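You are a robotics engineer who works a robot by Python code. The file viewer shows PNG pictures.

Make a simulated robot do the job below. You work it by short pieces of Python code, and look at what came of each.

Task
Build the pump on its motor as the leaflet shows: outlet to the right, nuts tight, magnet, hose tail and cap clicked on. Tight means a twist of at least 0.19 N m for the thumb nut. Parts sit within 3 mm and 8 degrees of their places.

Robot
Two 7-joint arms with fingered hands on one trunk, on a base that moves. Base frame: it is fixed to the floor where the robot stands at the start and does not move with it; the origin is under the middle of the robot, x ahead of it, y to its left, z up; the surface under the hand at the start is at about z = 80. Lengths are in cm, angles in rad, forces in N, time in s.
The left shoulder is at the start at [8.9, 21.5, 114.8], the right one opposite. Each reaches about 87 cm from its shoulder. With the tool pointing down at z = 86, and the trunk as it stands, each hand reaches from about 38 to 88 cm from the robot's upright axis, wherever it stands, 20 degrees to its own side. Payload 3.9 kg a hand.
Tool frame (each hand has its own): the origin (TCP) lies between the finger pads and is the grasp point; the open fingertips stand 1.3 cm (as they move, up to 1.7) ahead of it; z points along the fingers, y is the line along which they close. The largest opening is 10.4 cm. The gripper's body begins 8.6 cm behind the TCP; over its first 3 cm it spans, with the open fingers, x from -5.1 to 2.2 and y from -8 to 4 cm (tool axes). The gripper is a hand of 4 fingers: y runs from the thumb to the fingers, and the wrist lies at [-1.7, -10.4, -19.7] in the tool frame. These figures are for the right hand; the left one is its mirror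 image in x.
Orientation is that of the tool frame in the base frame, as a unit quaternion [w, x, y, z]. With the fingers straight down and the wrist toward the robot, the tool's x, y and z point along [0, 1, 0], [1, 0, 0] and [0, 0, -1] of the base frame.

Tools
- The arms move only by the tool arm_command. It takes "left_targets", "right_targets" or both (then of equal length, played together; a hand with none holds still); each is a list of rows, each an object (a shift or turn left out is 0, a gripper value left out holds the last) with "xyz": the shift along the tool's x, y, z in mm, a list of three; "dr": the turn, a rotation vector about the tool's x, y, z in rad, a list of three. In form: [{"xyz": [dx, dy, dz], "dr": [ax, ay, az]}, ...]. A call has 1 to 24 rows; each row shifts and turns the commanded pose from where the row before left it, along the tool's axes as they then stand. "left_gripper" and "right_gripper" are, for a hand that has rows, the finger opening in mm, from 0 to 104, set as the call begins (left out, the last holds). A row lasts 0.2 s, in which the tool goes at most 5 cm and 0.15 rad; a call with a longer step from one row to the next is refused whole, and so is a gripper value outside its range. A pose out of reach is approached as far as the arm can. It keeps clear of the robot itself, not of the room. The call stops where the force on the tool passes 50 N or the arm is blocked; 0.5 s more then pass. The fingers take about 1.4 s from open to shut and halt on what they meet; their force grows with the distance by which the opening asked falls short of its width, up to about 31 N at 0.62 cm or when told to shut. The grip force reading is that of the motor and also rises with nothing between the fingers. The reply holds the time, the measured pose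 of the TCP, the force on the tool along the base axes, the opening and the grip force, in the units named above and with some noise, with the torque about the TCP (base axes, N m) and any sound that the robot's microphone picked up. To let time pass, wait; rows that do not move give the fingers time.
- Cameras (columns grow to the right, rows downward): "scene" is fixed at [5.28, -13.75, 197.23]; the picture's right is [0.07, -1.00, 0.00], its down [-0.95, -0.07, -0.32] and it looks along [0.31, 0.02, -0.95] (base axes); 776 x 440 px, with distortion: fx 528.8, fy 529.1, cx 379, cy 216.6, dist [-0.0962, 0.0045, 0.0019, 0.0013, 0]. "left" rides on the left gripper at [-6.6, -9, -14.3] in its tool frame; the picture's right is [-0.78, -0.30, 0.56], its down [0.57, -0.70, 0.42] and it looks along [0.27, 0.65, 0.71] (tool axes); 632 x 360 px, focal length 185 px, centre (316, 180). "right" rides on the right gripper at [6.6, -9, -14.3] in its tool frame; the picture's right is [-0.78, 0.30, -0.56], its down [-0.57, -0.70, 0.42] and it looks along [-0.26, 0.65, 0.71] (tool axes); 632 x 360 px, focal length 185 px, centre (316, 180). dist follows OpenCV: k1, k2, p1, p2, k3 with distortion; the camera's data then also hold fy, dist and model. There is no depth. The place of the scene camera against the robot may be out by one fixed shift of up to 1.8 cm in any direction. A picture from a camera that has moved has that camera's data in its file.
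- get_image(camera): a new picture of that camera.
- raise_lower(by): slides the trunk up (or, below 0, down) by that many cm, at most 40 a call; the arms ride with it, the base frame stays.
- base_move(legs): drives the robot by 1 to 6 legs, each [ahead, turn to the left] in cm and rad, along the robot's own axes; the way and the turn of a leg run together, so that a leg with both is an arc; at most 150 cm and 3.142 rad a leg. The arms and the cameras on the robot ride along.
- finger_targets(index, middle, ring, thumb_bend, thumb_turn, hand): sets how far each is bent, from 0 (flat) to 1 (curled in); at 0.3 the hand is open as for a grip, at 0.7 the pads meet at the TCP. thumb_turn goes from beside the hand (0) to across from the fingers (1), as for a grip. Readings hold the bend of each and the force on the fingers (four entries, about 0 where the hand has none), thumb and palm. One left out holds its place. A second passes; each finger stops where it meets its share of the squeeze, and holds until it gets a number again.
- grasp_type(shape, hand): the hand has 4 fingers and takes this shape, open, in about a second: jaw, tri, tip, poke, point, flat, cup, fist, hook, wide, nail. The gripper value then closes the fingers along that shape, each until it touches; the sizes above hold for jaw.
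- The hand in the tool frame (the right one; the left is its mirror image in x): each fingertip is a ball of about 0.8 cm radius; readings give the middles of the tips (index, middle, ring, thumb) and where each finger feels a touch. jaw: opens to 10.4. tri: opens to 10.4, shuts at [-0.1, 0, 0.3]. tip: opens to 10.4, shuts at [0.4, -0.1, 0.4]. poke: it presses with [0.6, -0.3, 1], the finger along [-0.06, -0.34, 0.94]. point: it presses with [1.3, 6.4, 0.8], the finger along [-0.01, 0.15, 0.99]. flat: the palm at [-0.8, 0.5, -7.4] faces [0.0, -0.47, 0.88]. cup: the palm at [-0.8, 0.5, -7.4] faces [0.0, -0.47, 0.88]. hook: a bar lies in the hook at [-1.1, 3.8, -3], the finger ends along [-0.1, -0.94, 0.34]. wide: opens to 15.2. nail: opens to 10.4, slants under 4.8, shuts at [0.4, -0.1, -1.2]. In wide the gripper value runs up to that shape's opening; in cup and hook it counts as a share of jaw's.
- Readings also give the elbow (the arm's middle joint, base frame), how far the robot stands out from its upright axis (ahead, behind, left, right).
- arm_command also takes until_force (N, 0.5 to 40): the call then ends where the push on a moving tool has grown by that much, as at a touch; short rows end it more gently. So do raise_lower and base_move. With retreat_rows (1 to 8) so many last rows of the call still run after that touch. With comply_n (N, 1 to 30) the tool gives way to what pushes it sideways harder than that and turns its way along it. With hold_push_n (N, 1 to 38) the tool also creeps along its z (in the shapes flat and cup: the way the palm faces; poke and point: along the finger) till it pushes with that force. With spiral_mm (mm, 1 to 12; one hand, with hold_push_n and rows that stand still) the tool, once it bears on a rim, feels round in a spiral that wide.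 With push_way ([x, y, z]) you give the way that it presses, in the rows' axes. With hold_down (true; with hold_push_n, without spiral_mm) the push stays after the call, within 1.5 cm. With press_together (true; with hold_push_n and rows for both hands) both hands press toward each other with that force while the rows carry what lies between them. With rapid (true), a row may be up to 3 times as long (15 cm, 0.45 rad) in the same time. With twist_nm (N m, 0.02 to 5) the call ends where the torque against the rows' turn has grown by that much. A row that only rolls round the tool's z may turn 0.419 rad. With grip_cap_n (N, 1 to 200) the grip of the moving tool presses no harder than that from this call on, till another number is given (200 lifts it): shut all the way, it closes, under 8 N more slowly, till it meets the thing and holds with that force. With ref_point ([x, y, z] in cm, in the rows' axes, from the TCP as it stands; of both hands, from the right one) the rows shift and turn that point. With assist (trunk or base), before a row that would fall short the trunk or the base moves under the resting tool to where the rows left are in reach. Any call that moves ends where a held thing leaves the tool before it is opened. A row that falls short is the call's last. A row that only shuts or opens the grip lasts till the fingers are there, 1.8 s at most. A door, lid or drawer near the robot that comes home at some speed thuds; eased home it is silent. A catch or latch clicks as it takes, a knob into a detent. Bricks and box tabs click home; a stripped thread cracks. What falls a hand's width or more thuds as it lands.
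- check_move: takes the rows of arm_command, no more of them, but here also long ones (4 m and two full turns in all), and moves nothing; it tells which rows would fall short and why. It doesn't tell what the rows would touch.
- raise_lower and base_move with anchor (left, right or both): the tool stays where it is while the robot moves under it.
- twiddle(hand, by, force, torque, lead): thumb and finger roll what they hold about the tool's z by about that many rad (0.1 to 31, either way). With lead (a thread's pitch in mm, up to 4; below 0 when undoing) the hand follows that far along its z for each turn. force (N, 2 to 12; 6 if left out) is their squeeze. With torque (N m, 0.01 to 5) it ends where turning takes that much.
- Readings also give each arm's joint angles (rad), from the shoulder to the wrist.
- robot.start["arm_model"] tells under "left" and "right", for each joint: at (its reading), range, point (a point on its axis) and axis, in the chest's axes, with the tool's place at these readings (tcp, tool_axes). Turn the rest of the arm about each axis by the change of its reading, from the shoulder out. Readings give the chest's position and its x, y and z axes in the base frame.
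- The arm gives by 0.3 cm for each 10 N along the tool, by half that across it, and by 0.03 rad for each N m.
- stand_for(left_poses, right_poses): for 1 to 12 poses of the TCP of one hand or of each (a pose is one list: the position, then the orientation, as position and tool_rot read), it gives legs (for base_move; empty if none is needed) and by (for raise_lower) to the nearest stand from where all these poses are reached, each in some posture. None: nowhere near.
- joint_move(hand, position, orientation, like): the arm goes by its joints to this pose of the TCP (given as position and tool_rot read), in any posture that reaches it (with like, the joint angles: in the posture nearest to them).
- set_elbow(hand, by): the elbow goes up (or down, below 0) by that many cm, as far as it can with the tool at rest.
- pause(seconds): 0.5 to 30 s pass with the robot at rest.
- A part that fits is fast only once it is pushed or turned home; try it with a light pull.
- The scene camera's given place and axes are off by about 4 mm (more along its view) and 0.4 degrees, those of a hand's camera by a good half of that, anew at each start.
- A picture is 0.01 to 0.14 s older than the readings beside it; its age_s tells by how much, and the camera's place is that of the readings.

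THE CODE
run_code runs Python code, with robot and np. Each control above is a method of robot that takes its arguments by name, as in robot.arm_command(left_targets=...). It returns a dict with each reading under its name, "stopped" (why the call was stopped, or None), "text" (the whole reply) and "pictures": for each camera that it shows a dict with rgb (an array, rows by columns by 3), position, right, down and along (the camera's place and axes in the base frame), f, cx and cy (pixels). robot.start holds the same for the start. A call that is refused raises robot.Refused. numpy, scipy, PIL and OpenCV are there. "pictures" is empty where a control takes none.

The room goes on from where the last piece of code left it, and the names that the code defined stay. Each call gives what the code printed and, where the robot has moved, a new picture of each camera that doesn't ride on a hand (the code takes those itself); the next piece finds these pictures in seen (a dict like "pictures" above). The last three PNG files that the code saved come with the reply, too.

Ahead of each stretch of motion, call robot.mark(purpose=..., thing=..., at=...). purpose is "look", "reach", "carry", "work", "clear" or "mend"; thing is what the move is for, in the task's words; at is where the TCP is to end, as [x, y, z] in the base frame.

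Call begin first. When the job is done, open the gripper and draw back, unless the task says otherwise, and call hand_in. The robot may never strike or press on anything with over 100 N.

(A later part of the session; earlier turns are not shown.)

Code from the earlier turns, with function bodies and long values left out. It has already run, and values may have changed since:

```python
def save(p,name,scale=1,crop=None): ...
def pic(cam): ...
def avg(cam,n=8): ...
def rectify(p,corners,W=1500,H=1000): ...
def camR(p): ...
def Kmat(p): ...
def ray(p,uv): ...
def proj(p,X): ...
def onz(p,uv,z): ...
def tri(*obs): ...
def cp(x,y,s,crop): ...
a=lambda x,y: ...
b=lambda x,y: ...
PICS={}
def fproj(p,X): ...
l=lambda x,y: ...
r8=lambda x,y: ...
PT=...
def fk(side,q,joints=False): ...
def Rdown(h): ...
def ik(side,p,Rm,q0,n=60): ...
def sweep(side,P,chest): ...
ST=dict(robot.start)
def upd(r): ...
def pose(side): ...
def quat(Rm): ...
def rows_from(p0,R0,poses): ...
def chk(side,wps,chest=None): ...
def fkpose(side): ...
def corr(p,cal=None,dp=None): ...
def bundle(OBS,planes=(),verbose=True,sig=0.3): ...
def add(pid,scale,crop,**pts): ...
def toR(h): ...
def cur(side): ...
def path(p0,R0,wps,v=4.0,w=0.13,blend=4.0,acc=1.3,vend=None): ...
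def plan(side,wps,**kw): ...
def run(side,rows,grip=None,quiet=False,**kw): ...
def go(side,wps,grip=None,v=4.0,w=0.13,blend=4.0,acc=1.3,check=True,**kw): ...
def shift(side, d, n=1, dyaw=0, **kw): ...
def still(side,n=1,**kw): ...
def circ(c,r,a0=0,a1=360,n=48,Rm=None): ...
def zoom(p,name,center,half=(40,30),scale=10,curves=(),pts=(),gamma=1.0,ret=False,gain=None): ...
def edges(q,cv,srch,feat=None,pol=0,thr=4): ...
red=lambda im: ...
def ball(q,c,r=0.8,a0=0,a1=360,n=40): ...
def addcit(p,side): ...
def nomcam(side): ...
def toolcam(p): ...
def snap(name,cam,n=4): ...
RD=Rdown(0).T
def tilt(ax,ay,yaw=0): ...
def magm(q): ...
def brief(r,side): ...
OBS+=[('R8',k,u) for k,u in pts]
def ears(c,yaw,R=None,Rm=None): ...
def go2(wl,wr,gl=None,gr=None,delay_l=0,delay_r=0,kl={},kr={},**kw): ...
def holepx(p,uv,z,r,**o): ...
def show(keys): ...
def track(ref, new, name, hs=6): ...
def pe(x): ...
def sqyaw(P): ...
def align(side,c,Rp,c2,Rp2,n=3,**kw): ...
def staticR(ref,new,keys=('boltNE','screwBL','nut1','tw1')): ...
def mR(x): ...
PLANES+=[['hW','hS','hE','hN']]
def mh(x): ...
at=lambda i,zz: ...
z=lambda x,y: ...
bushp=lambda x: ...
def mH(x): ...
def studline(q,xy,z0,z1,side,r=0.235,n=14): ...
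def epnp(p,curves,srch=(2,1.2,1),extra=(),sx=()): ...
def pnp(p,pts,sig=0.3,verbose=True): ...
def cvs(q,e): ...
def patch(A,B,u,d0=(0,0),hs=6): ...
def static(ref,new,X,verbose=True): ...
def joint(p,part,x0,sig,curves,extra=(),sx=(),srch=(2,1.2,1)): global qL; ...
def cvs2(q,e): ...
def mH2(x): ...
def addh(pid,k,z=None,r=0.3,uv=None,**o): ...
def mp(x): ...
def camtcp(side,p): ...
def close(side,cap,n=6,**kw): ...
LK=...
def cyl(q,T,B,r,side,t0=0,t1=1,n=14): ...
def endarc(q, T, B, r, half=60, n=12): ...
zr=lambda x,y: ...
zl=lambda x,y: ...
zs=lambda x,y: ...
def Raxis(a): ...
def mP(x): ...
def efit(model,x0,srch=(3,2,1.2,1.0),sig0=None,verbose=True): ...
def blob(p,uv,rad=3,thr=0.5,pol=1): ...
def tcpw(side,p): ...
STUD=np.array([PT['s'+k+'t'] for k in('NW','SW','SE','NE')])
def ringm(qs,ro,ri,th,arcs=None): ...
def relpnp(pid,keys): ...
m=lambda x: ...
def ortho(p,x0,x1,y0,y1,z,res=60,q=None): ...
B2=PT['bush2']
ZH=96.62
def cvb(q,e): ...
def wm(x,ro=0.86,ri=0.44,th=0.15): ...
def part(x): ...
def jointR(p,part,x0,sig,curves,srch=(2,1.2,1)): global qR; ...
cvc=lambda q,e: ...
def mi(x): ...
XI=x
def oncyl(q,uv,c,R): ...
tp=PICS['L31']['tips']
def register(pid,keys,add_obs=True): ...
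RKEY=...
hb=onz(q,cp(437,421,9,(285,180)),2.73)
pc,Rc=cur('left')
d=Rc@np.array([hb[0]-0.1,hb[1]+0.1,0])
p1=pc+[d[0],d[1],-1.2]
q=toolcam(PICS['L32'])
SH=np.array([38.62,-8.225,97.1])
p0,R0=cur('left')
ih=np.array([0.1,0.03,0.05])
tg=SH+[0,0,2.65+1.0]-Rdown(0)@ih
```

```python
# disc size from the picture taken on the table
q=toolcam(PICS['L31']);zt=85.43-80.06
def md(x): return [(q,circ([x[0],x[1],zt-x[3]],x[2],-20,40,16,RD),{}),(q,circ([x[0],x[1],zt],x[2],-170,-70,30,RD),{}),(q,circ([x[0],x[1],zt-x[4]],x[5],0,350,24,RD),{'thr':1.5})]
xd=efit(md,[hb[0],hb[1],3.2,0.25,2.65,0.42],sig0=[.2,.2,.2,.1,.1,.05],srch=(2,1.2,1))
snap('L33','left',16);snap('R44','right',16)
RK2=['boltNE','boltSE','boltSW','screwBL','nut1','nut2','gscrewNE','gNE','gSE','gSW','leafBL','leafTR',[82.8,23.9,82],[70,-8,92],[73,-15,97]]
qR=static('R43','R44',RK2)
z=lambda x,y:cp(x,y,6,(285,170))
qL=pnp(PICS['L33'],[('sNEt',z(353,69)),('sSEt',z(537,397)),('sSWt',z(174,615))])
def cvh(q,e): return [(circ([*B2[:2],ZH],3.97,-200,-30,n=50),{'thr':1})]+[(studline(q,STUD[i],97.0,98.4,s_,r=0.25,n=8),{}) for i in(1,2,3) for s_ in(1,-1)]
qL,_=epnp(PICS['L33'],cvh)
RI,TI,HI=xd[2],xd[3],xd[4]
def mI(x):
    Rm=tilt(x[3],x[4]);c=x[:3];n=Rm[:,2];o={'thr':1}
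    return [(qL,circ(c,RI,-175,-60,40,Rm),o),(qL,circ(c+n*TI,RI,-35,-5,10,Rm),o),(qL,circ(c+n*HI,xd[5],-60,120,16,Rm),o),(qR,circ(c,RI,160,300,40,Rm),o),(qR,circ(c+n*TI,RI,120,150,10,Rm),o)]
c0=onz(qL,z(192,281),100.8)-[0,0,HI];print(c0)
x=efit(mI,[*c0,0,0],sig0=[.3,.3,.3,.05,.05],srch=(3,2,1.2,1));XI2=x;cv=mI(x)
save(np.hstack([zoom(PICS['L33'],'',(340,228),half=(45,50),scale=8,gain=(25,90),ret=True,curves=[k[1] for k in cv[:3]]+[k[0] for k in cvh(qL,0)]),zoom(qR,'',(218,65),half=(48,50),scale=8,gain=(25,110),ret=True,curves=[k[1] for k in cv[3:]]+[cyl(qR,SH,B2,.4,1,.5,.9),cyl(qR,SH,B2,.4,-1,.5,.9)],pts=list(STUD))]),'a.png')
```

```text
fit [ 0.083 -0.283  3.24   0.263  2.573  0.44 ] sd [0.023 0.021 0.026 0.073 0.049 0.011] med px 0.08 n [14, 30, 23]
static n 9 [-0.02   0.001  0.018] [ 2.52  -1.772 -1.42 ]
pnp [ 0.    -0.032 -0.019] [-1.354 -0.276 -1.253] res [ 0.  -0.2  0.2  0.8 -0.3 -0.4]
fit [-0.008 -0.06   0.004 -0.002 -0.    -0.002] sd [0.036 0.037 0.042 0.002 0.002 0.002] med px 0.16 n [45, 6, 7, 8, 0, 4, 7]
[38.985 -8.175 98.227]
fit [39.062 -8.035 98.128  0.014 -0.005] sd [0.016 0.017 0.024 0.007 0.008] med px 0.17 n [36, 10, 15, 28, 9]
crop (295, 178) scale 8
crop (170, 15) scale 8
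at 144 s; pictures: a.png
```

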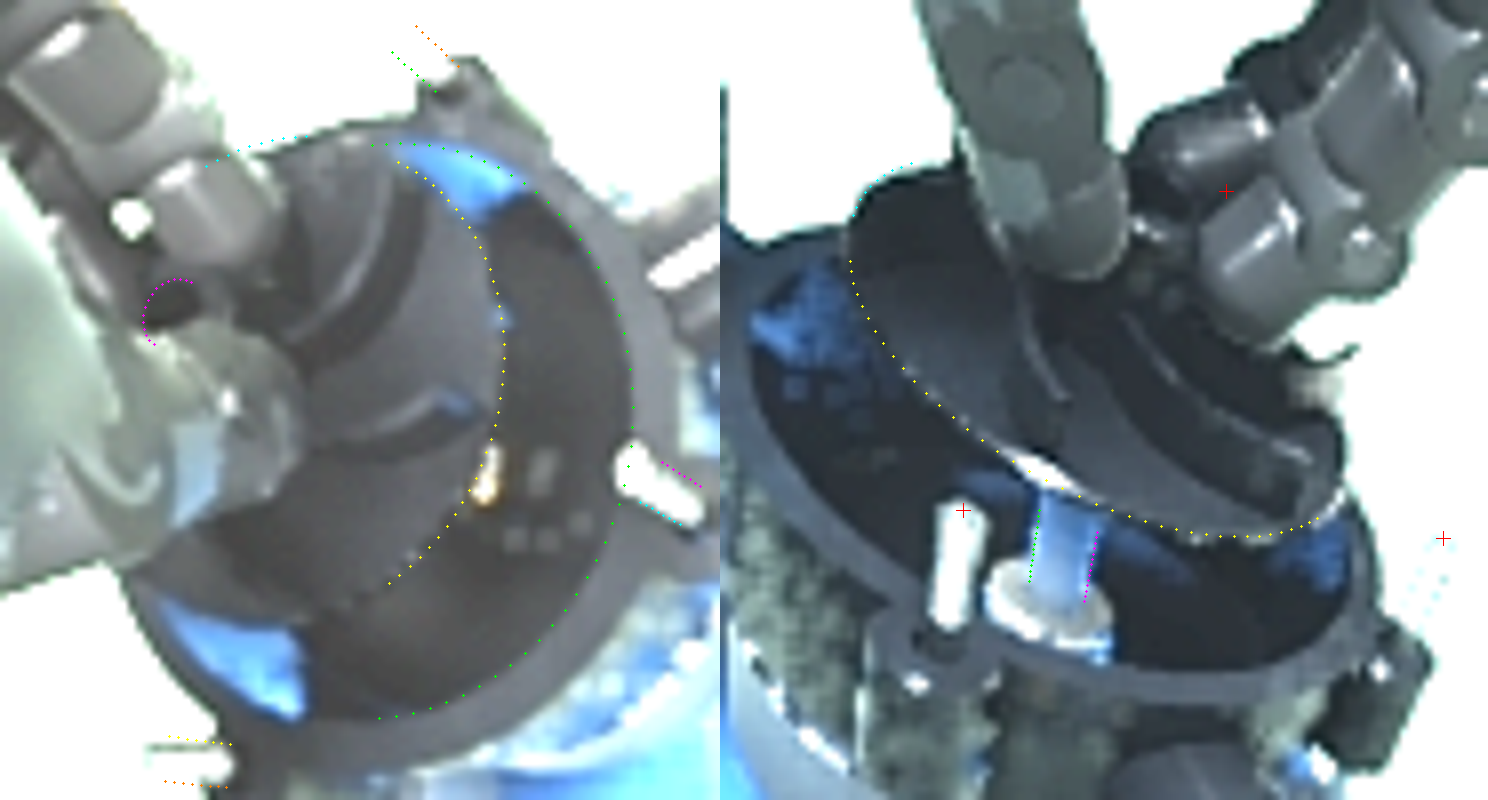

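```python
def mI(x):
    Rm=tilt(x[3],x[4]);c=x[:3];n=Rm[:,2];o={'thr':1};t=c+n*x[5]
    return [(qL,circ(t,x[6],-175,-70,40,Rm),o),(qL,circ(t,x[6],-30,-5,10,Rm),o),(qL,circ(c+n*HI,0.44,-30,110,16,Rm),o),(qR,circ(t,x[6],170,225,20,Rm),o),(qR,circ(t,x[6],250,275,10,Rm),o),(qR,circ(t,x[6],118,140,10,Rm),o)]
x=efit(mI,[38.93,-8.15,98.15,0,0,0.24,3.22],sig0=[.3,.3,.15,.05,.05,.05,.03],srch=(2,1.2,1));XI2=x;cv=mI(x)
def ov():
    Rm=tilt(x[3],x[4])
    save(np.hstack([zoom(PICS[nL],'',(335,222),half=(32,36),scale=11,gain=(25,80),ret=True,curves=[k[1] for k in cv[:3]]),zoom(qR,'',(222,62),half=(36,36),scale=11,gain=(25,110),ret=True,curves=[k[1] for k in cv[3:]]+[circ(x[:3],x[6],170,300,40,Rm)])]),'a.png')
nL='L33';ov()
```

```text
fit [39.105 -7.985 98.101  0.045 -0.021  0.141  3.292] sd [0.022 0.025 0.056 0.009 0.011 0.034 0.019] med px 0.22 n [37, 9, 16, 16, 7, 9]
crop (303, 186) scale 11
crop (186, 26) scale 11
at 144 s; pictures: a.png
```

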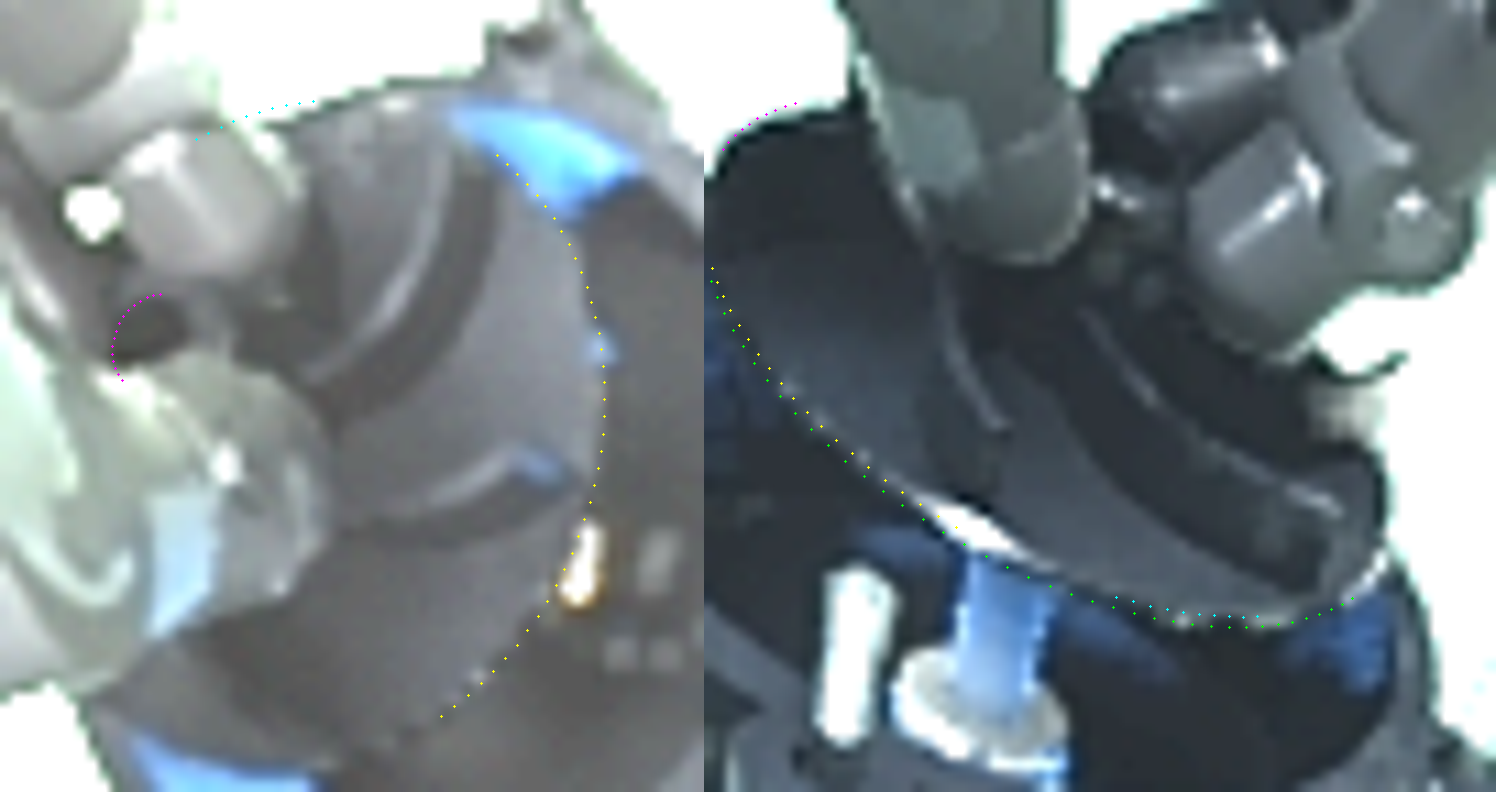

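```python
def mI(x):
    Rm=tilt(x[3],x[4]);c=x[:3];n=Rm[:,2];o={'thr':1};t=c+n*0.1
    return [(qL,circ(c+n*0.03,RI,-205,-120,30,Rm),o),(qL,circ(c+n*0.03,RI,-120,-45,30,Rm),o),(qL,circ(c+n*HI,0.44,-100,70,16,Rm),o),(qR,circ(t,RI,170,222,20,Rm),o),(qR,circ(t,RI,248,275,10,Rm),o),(qR,circ(c,RI,229,243,8,Rm),o)]
x=efit(mI,[39.03,-8.08,98.17,0,0],sig0=[.3,.3,.12,.025,.025],srch=(2,1.2,1));XI2=x;cv=mI(x)
print('top',x[:3]+tilt(x[3],x[4])[:,2]*HI)
def ov():
    save(np.hstack([zoom(PICS[nL],'',(335,222),half=(32,36),scale=10,gain=(25,80),ret=True,curves=[k[1] for k in cv[:3]]),zoom(qR,'',(222,66),half=(38,36),scale=10,gain=(25,110),ret=True,curves=[k[1] for k in cv[3:]])]),'a.png')
ov()
```

```text
fit [39.153 -8.03  97.995  0.001 -0.018] sd [0.024 0.016 0.058 0.014 0.015] med px 0.24 n [24, 27, 16, 15, 6, 8]
top [ 39.106  -8.031 100.568]
crop (303, 186) scale 10
crop (184, 30) scale 10
at 144 s; pictures: a.png
```

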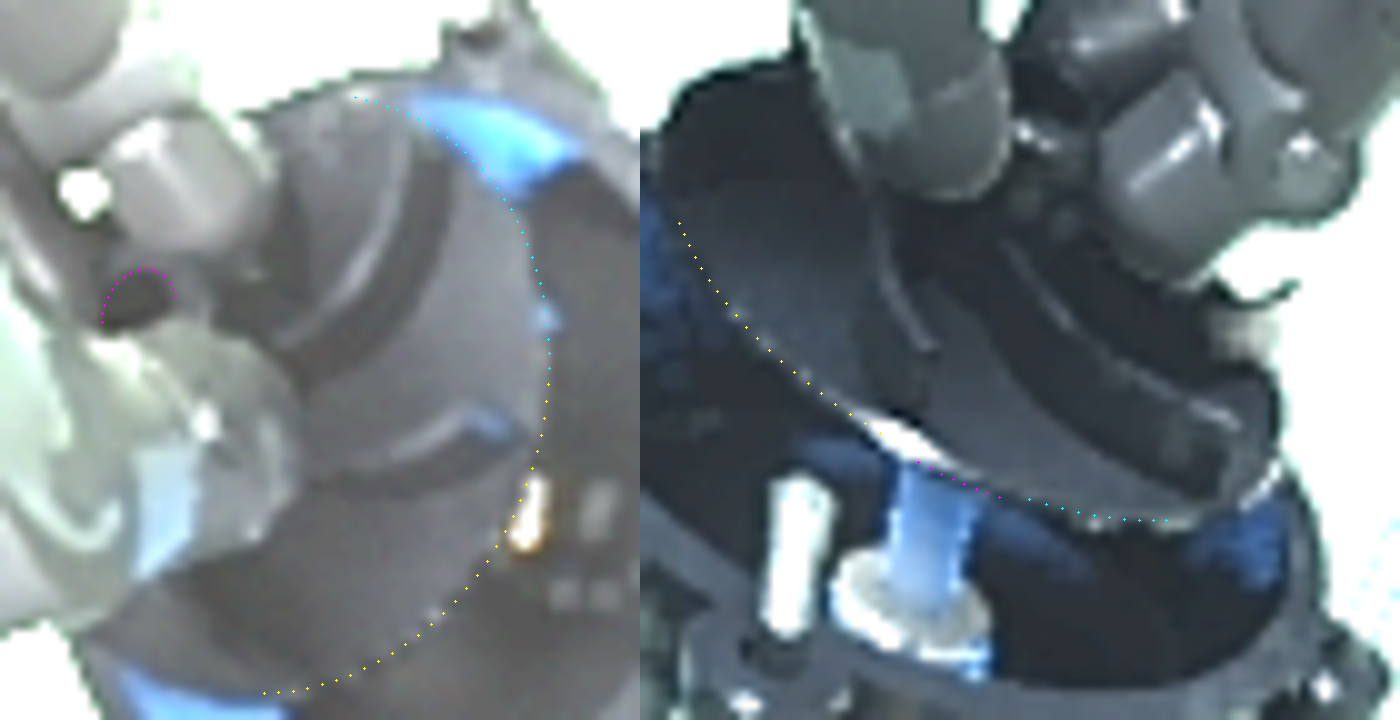

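```python
print(tcpw('left',PICS['L33'])[0],onz(toolcam(PICS['L33']),tuple(fproj(qL,x[:3]+tilt(x[3],x[4])[:,2]*HI)[0]),0.06))
p0,R0=cur('left');p1=p0+[-0.42,-0.13,-0.55]
r=run('left',rows_from(p0,R0,[((p0+p1)/2,R0)]+[(p1-[0,0,d],R0) for d in (0,0.2,0.35,0.5,0.65,0.8,0.95,1.1,1.3)]),until_force=2)
snap('L34','left',12);snap('R45','right',12);qR=static('R43','R45',RK2)
save(np.hstack([zoom(PICS['L34'],'',(340,225),half=(50,55),scale=6,gamma=0.6,ret=True),zoom(qR,'',(215,75),half=(55,55),scale=6,gamma=0.6,ret=True)]),'a.png')
```

```text
[ 38.838  -8.334 100.818] [0.213 0.146 0.06 ]
[left] t=146.6 p=[38.32 -8.46 99.05] h=-0.0 zax=[-0.002  0.004] F=[0.3, -0.6, -0.5] M=[0.05, 0.04, 0.02] w=0.74 gf=12.0 ff=[6.9, 5.4, 0.0, 0.0, 11.3, 0.0]
   touch [[-0.66, 0.61, 0.43], [0.65, 0.74, 0.35], None, [0.03, -0.87, 0.41]]
   >> left joints allow a turn about the tool's z of: [1.047, -5.061]
static n 8 [-0.015  0.02   0.006] [ 2.207 -1.62  -1.616]
crop (290, 170) scale 6
crop (160, 20) scale 6
at 147 s; pictures: scene, a.png
```

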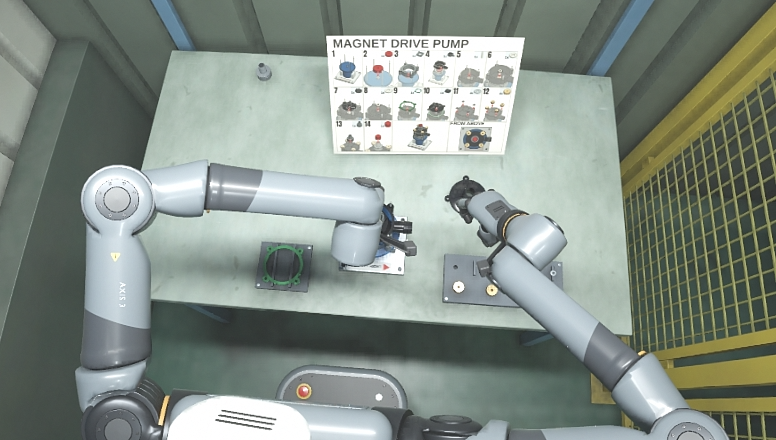

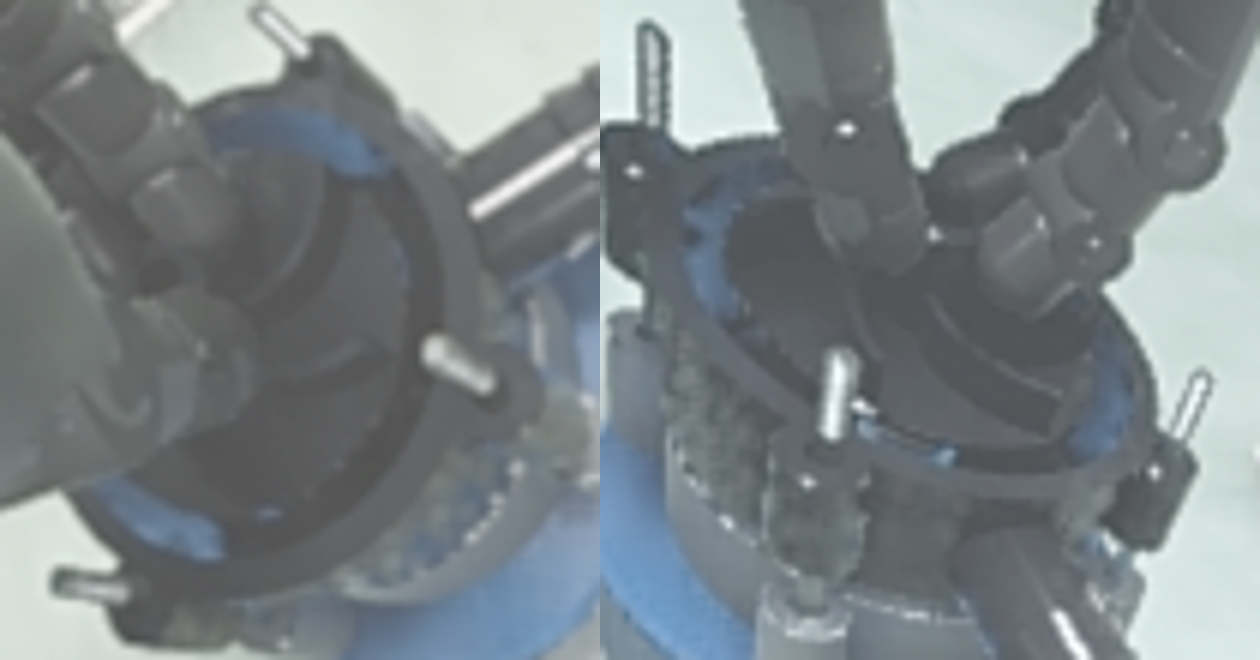

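```python
r=shift('left',[0,0,-3.0],n=9,until_force=3)
```

```text
[left] t=148.9 p=[38.28 -8.5  96.54] h=-0.0 zax=[-0.001  0.004] F=[0.2, 0.9, 0.4] M=[-0.04, -0.03, 0.02] w=0.74 gf=12.3 ff=[8.2, 5.7, 0.0, 0.0, 11.3, 0.0]
   touch [[-0.46, 0.77, 0.48], [0.72, 0.66, 0.51], None, [0.04, -0.85, 0.28]]
   >> left joints allow a turn about the tool's z of: [1.047, -5.061] | stopped in row 9 (left hand): the force on the tool changed by as much as was asked; the commanded pose now lies on the row's line, as far along as the tool got
at 149 s; pictures: scene
```

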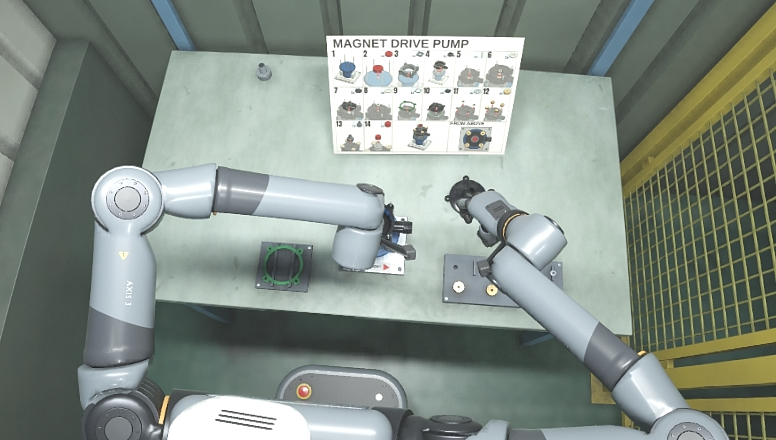

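```python
robot.mark(purpose='clear',thing='impeller',at=[39,11,104])
still('left',1,grip=24,quiet=True)
pl=cur('left')[0];W=PT['tw2'];hW=-5;tg=W-Rdown(hW)@np.array([0.3,-0.2,0])
robot.mark(purpose='reach',thing='thrust washer',at=[tg[0],tg[1],81.15])
wl=[(pl[0],pl[1],104,0),(39,11,104,-30)]
wr=[(tg[0],tg[1],90,hW),(tg[0],tg[1],83.6,hW)]
go2(wl,wr,gr=22,kl=dict(blend=2.5))
snap('L35','left');snap('R46','right');snap('S20','scene')
qL=register('L35',[('boltSW',.46),('boltSE',.46),('boltNW',.46),('gNE',.27),('gNW',.27),('gSE',.27),('gSW',.27),('gscrewNE',.33),('gscrewSW',.33)])
q=toolcam(PICS['R46']);tp=PICS['R46']['tips'];print(tp)
save(np.hstack([zoom(q,'',(305,222),half=(45,45),scale=7,gamma=0.7,ret=True,curves=[ball(q,tp[0],0.7),ball(q,tp[3],0.7)]),zoom(PICS['L35'],'',SH,half=(30,35),scale=9,gamma=0.6,ret=True)]),'a.png')
```

```text
[left] t=152.7 p=[ 38.96  10.96 104.08] h=-30.1 zax=[ 0.003 -0.002] F=[0.2, 0.7, 0.4] M=[0.02, 0.04, 0.0] w=2.32 gf=0.0 ff=[0.0, 0.0, 0.0, 0.1, 0.1, 0.0]
   >> left joints allow a turn about the tool's z of: [0.175, -5.934] | right joints allow a turn about the tool's z of: [2.094, -0.524]
[right] t=152.7 p=[ 33.61 -37.66  83.55] h=-5.1 zax=[-0.001  0.003] F=[-0.5, -0.3, 0.2] M=[-0.01, 0.01, -0.01] w=2.09 gf=0.1 ff=[0.1, 0.0, 0.0, 0.0, 0.0, 0.1]
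   >> left joints allow a turn about the tool's z of: [0.175, -5.934] | right joints allow a turn about the tool's z of: [2.094, -0.524]
pnp [-0.03   0.019 -0.05 ] [ 1.394  0.111 -0.289] res [-0.  -0.2  0.  -0.1  0.   0.  -0.1 -0.  -0.1  0.1  0.   0.1 -0.   0.1 -0.  -0.   0.   0. ]
[[ 0.9   1.84 -1.12]
 [-1.07 -0.3  -4.59]
 [-2.96 -0.75 -5.44]
 [ 0.06 -2.   -1.27]]
crop (260, 177) scale 7
crop (395, 71) scale 9
at 153 s; pictures: scene, a.png
```

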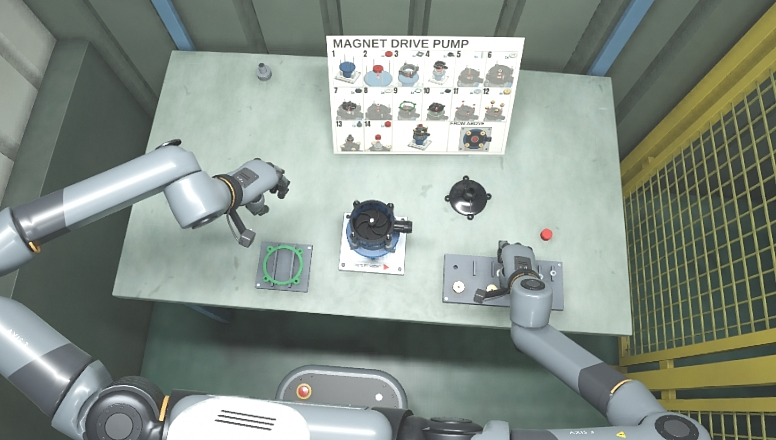

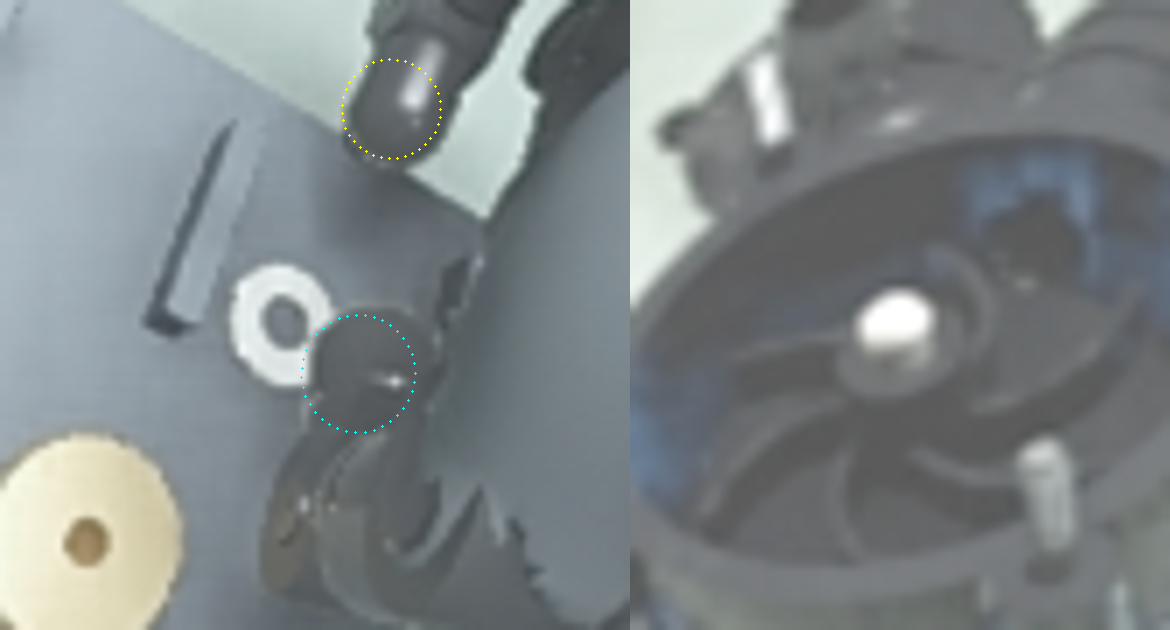

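```python
w_=onz(q,cp(286,322,7,(260,177)),1.91);print(w_)
pc,Rc=cur('right');d=Rc@np.array([w_[0]-0.27,(w_[1]+0.14),0]);print(d)
p1=pc+[d[0],d[1],-0.5]
r=run('right',rows_from(pc,Rc,[(p1-[0,0,k],Rc) for k in (0,0.4,0.8,1.1,1.4,1.6,1.8,2.0,2.2,2.4)]),until_force=2.5);print(ST['right_fingertips'])
snap('R47','right');q=toolcam(PICS['R47']);tp=PICS['R47']['tips']
save(zoom(q,'',(305,220),half=(40,45),scale=7,gamma=0.7,ret=True,curves=[circ([0.27,-0.14,-0.49],0.86)]),'a.png')
```

```text
[-0.04  -0.224  1.91 ]
[-0.111 -0.301 -0.001]
[right] t=155.2 p=[ 33.46 -37.99  81.17] h=-5.1 zax=[-0.     0.004] F=[0.1, -0.4, -0.3] M=[0.02, -0.03, -0.01] w=2.24 gf=0.1 ff=[0.3, 0.1, 0.0, 0.1, 0.3, 0.0]
   touch [[0.85, 1.83, -0.4], None, None, None]
   >> right joints allow a turn about the tool's z of: [2.094, -6.283] | stopped in row 10 (right hand): the force on the tool changed by as much as was asked; the commanded pose now lies on the row's line, as far along as the tool got
[[0.89, 1.82, -1.18], [-1.07, -0.3, -4.59], [-2.96, -0.75, -5.44], [0.06, -2.0, -1.27]]
crop (265, 175) scale 7
at 155 s; pictures: scene, a.png
```

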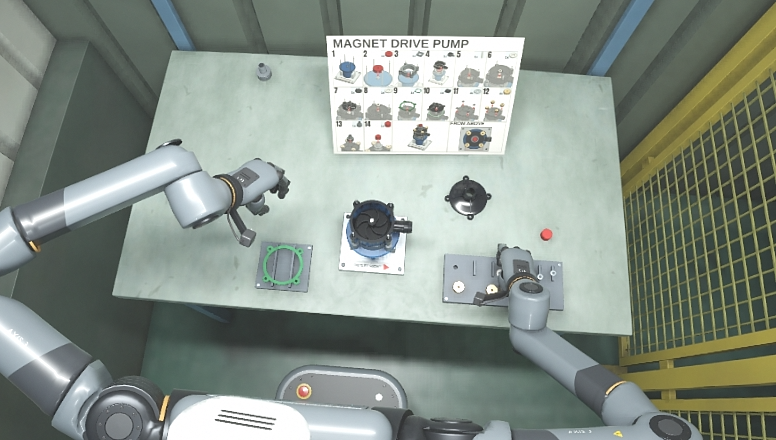

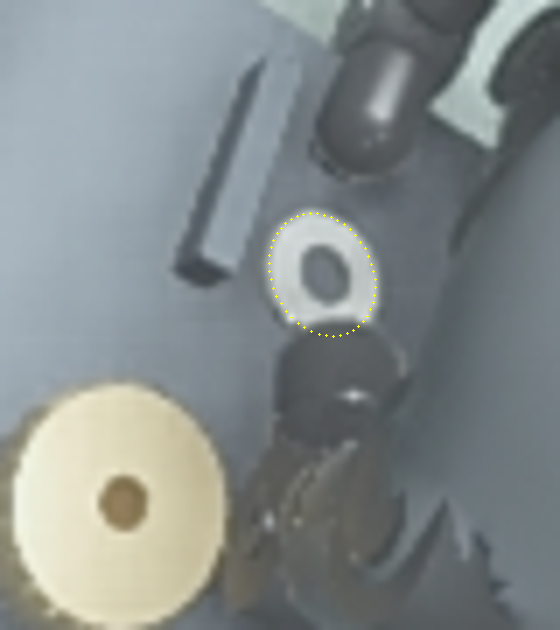

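```python
r=run('right',[{'xyz':[0,0,0]}]*4,grip=0,grip_cap_n=5,hold_push_n=3);print(ST['right_fingertips'])
snap('R48','right');q=toolcam(PICS['R48']);im1=zoom(q,'',(310,210),half=(25,28),scale=9,gamma=0.7,ret=True,curves=[circ([0.35,-0.2,-0.5],0.86)])
ok=0.9<ST['right_grip_width']<1.4
if ok:
    robot.mark(purpose='carry',thing='thrust washer',at=[38.98,-8.08,96.2])
    r=shift('right',[0,0,0.9],n=2)
snap('R49','right');q=toolcam(PICS['R49'])
save(np.hstack([im1,zoom(q,'',(310,210),half=(25,28),scale=9,gamma=0.7,ret=True,curves=[circ([0.35,-0.2,-0.5],0.86)])]),'a.png')
```

```text
[right] t=157.0 p=[ 33.48 -37.99  81.15] h=-5.1 zax=[0.    0.005] F=[-0.33, 0.46, 2.71] M=[0.0, 0.03, -0.01] w=1.32 gf=4.9 ff=[5.4, 0.1, 0.1, 0.0, 5.0, 0.0]
   touch [[0.54, 0.79, -0.6], None, None, [0.43, -1.08, -0.63]]
   >> right joints allow a turn about the tool's z of: [2.094, -6.283]
[[0.85, 1.16, -1.21], [-1.13, -0.3, -5.5], [-3.0, -0.56, -6.17], [0.02, -1.7, -1.36]]
crop (285, 182) scale 9
[right] t=157.7 p=[ 33.53 -38.03  81.88] h=-5.1 zax=[-0.001  0.005] F=[0.1, -0.7, -0.3] M=[0.0, -0.02, 0.0] w=1.26 gf=4.9 ff=[3.3, 0.0, 0.0, 0.0, 3.4, 0.0]
   touch [[0.54, 0.71, -0.63], None, None, [0.49, -1.12, -0.62]]
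   >> right joints allow a turn about the tool's z of: [2.094, -6.283]
crop (285, 182) scale 9
at 158 s; pictures: scene, a.png
```

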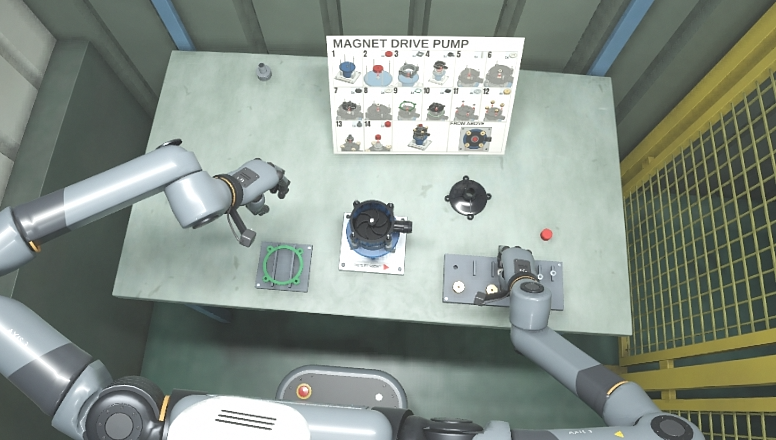

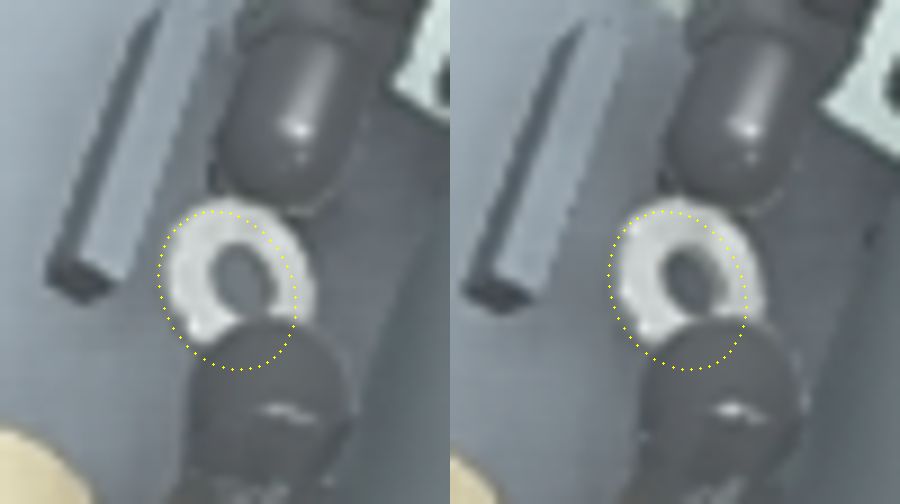

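```python
p0,R0=cur('right');tg=np.array([38.97,-8.27,96.85]);hW=86
go('right',[(p0[0],p0[1],88,0),(34,-25,101,60),(tg[0],tg[1],102,hW),(tg[0],tg[1],tg[2],hW)],blend=3,v=3.0,acc=0.7)
snap('R50','right',8);snap('L36','left',8);snap('S21','scene',8)
qL0=corr(PICS['L35']);qS0=corr(PICS['S20'])
ul=blob(qL0,cp(895-630,320,9,(395,71)),6);us=blob(qS0,fproj(qS0,SH)[0],2,0.6);SH2,e=tri((qL0,ul),(qS0,us));print('shaft top',SH2,e)
qL=static('L35','L36',LK);qS=corr(PICS['S21'])
cvc=lambda q,e:[(studline(q,STUD[i],97.2,98.5,s_,r=0.25,n=10),{}) for i in(1,2) for s_ in(1,-1)]+[(circ([*B2[:2],ZH],3.97,90,230,n=40),{'thr':1.5})]
qR,cv0=epnp(PICS['R50'],cvc,srch=(3,2,1.2))
save(np.hstack([zoom(PICS['R50'],'',(295,208),half=(45,40),scale=8,gamma=0.6,ret=True,curves=cv0+[circ(SH2,.4,n=20)],pts=list(STUD)),zoom(qL,'',(425,103),half=(14,20),scale=16,gamma=0.6,ret=True,curves=[circ(SH2,.4,n=20)]),zoom(PICS['S21'],'',(372,220),half=(8,16),scale=20,gamma=0.6,ret=True,curves=[circ(SH2,.4,n=20)])]),'a.png')
```

```text
[right] t=163.9 p=[38.86 -8.14 96.74] h=85.8 zax=[ 0.001 -0.003] F=[-0.4, 0.2, -0.1] M=[0.01, 0.08, -0.02] w=1.25 gf=5.2 ff=[4.2, 0.0, 0.0, 0.1, 4.0, 0.1]
   touch [[0.54, 0.64, -0.55], None, None, [0.39, -1.05, -0.51]]
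   >> right joints allow a turn about the tool's z of: [1.92, -2.967]
shaft top [38.691 -8.166 97.129] [0.009 0.009]
static n 12 [-0.018 -0.     0.064] [ 1.205 -1.164  1.269]
fit [ 0.072  0.005 -0.001 -0.    -0.001  0.001] sd [0.031 0.031 0.048 0.002 0.002 0.002] med px 0.17 n [10, 9, 9, 6, 37]
crop (250, 168) scale 8
crop (411, 83) scale 16
crop (364, 204) scale 20
at 164 s; pictures: scene, a.png
```

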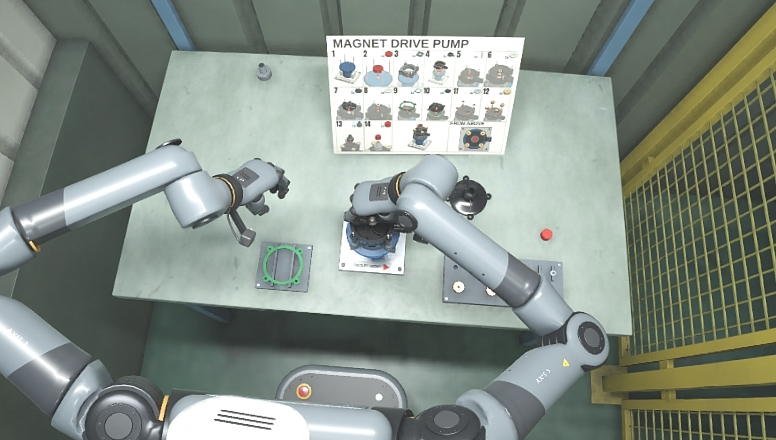

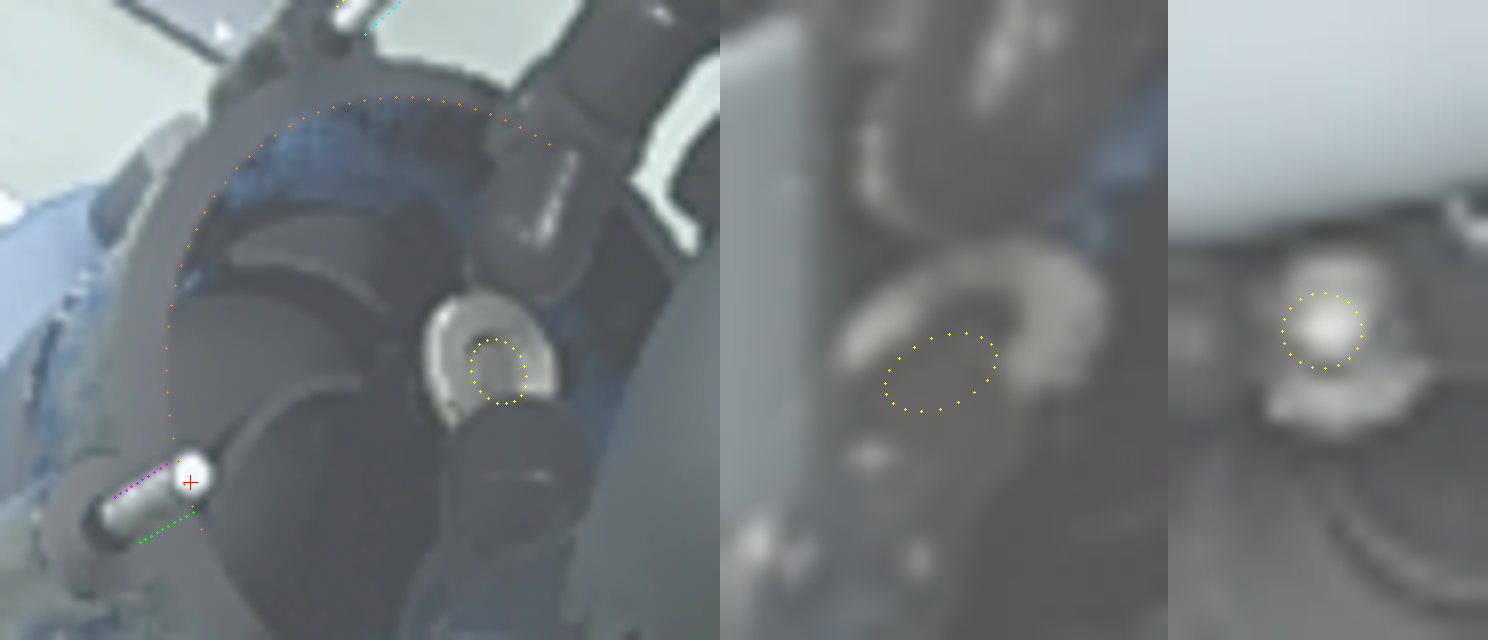

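```python
z=lambda x,y:cp(x,y,8,(250,168))
qR=pnp(PICS['R50'],[('sSEt',z(192,474)),('gscrewNE',z(221,32))]+[(k,holepx(PICS['R50'],tuple(fproj(corr(PICS['R50']),PT[k])[0]),PT[k][2],r_)[0]) for k,r_ in(('gSE',.27),('gSW',.27),('boltSE',.46))])
def wm(x,ro=0.86,ri=0.44,th=0.15):
    Rm=tilt(x[3],x[4]);n=Rm[:,2]*th/2;c=x[:3]
    return [(qR,circ(c+n,ro,-20,85,16,Rm),{}),(qR,circ(c-n,ro,130,225,16,Rm),{}),(qS,circ(c,ro,150,225,10,Rm),{}),(qS,circ(c,ro,-25,25,8,Rm),{}),(qL,circ(c+n,ro,-150,-5,20,Rm),{}),(qL,circ(c-n,ro,160,200,8,Rm),{}),(qL,circ(c-n,ri,-150,-30,12,Rm),{})]
c=onz(qR,z(490,362),97.4);print(c)
x=efit(wm,[*c,0.0,0],sig0=[.2,.2,.15,.05,.05],srch=(1.5,1));XW=x;cv=wm(x);print(SH2)
save(np.hstack([zoom(PICS['R50'],'',(310,213),half=(16,16),scale=16,gamma=0.7,ret=True,curves=[k[1] for k in cv[:2]]+[circ(SH2,.4,n=20)]),zoom(qL,'',(425,103),half=(14,16),scale=16,gamma=0.6,ret=True,curves=[k[1] for k in cv[4:]]),zoom(PICS['S21'],'',(372,220),half=(8,8),scale=32,gamma=0.6,ret=True,curves=[k[1] for k in cv[2:4]]+[circ(SH2,.4,n=20)])]),'a.png')
```

```text
pnp [ 0.074  0.026 -0.091] [ 0.461 -1.179  0.061] res [ 0.   0.   0.4 -0.3  0.1 -0.1 -0.  -0.  -0.1  0.4]
[38.432 -8.332 97.4  ]
fit [38.453 -8.311 97.397 -0.038 -0.021] sd [0.013 0.018 0.018 0.03  0.025] med px 0.18 n [15, 16, 10, 8, 20, 8, 12]
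[38.691 -8.166 97.129]
crop (294, 197) scale 16
crop (411, 87) scale 16
crop (364, 212) scale 32
at 164 s; pictures: a.png
```

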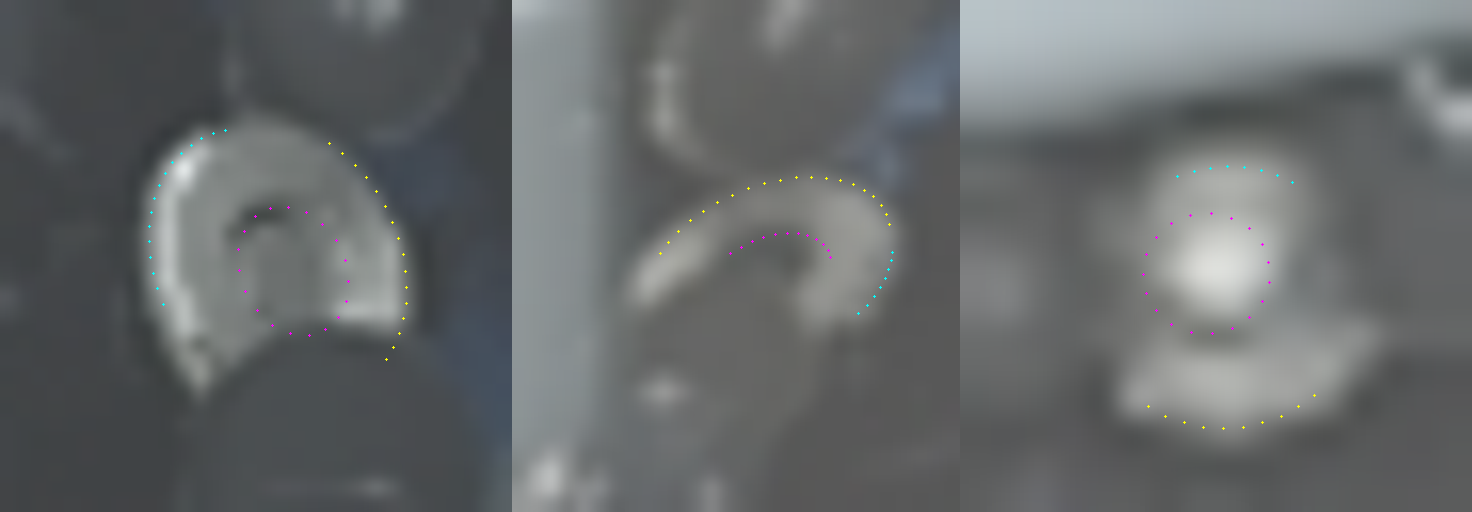

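```python
shift('right',[0.23,0.12,0.0],n=2)
snap('R51','right',8);snap('L37','left',8);snap('S22','scene',8)
qL=static('L35','L37',LK);qS=corr(PICS['S22'])
qR=pnp(PICS['R51'],[('sSEt',blob(PICS['R51'],fproj(corr(PICS['R51']),STUD[2])[0],3,0.7))]+[(k,holepx(PICS['R51'],tuple(fproj(corr(PICS['R51']),PT[k])[0]),PT[k][2],r_)[0]) for k,r_ in(('gSE',.27),('gSW',.27),('boltSE',.46),('gscrewNE',.33))])
x=efit(wm,[38.68,-8.19,97.4,-0.03,-0.02],sig0=[.2,.2,.1,.04,.04],srch=(2,1.2,1));XW=x;cv=wm(x)
save(np.hstack([zoom(PICS['R51'],'',(310,213),half=(16,16),scale=14,gamma=0.7,ret=True,curves=[k[1] for k in cv[:2]]+[circ(SH2,.4,n=20)]),zoom(qL,'',(425,103),half=(14,16),scale=14,gamma=0.6,ret=True,curves=[k[1] for k in cv[4:]]),zoom(PICS['S22'],'',(372,220),half=(8,8),scale=28,gamma=0.6,ret=True,curves=[k[1] for k in cv[2:4]]+[circ(SH2,.4,n=20)])]),'a.png')
```

```text
[right] t=164.5 p=[39.05 -8.07 96.67] h=85.8 zax=[ 0.    -0.004] F=[0.5, -0.7, 0.5] M=[-0.04, 0.02, 0.0] w=1.25 gf=4.9 ff=[3.8, 0.0, 0.0, 0.1, 3.9, 0.0]
   touch [[0.46, 0.62, -0.6], None, None, [0.39, -1.08, -0.49]]
   >> right joints allow a turn about the tool's z of: [1.92, -2.967]
static n 12 [-0.008 -0.011  0.05 ] [ 1.464 -0.945  1.098]
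pnp [-0.065 -0.009 -0.047] [ 0.126 -0.864 -0.27 ] res [-0.3 -0.   0.1 -0.1  0.1  0.2 -0.   0.3  0.4 -0.7]
fit [38.588 -8.188 97.374 -0.037 -0.07 ] sd [0.014 0.02  0.019 0.033 0.029] med px 0.18 n [15, 16, 10, 8, 20, 8, 12]
crop (294, 197) scale 14
crop (411, 87) scale 14
crop (364, 212) scale 28
at 165 s; pictures: scene, a.png
```

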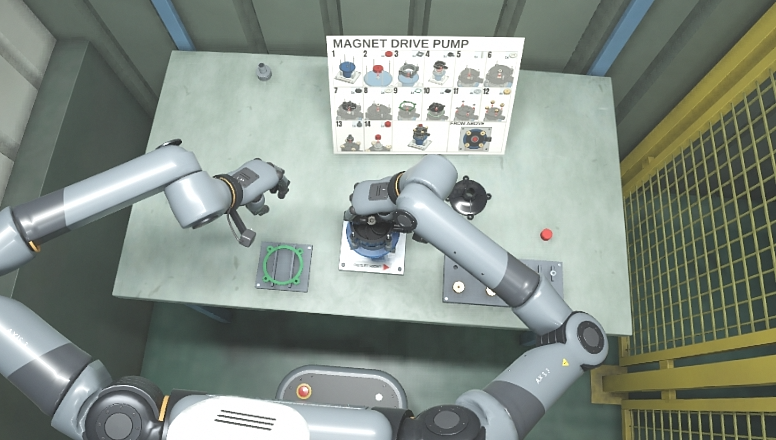

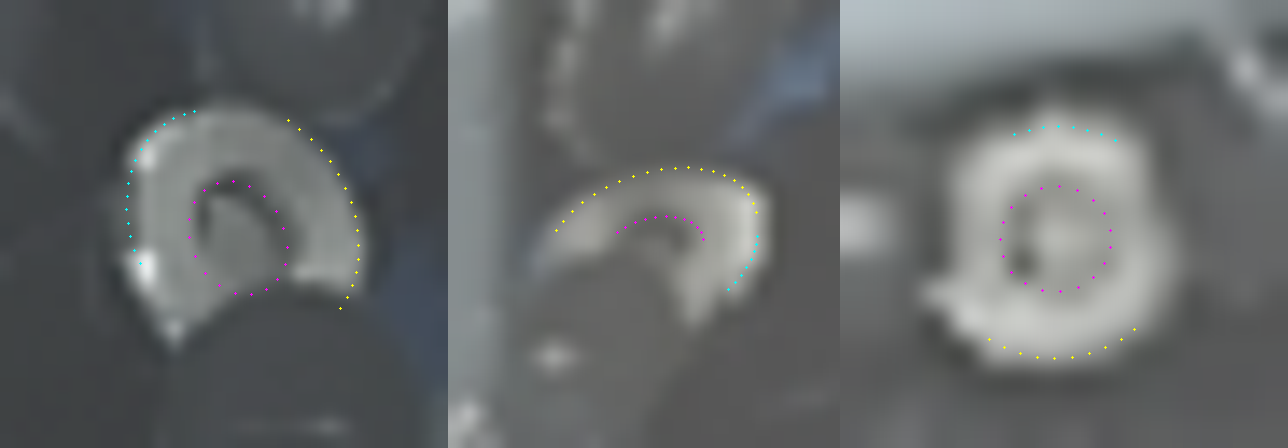

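```python
p0,R0=cur('right');p1=p0+[0.06,-0.02,-0.05]
r=run('right',rows_from(p0,R0,[(p1-[0,0,d],R0) for d in (0,0.12,0.24,0.36,0.48,0.6,0.7)]),until_force=2)
snap('R52','right');snap('L38','left')
save(np.hstack([zoom(PICS['R52'],'',(310,213),half=(18,16),scale=14,gamma=0.7,ret=True),zoom(PICS['L38'],'',(425,106),half=(14,16),scale=14,gamma=0.6,ret=True)]),'a.png')
```

```text
[right] t=166.3 p=[39.13 -8.04 96.  ] h=85.8 zax=[ 0.    -0.003] F=[-1.0, 0.0, 0.7] M=[-0.01, 0.03, 0.01] w=1.25 gf=5.2 ff=[4.1, 0.0, 0.1, 0.0, 4.2, 0.0]
   touch [[0.57, 0.63, -0.65], None, None, [0.39, -1.09, -0.53]]
   >> right joints allow a turn about the tool's z of: [1.92, -2.967]
crop (292, 197) scale 14
crop (411, 90) scale 14
at 166 s; pictures: scene, a.png
```

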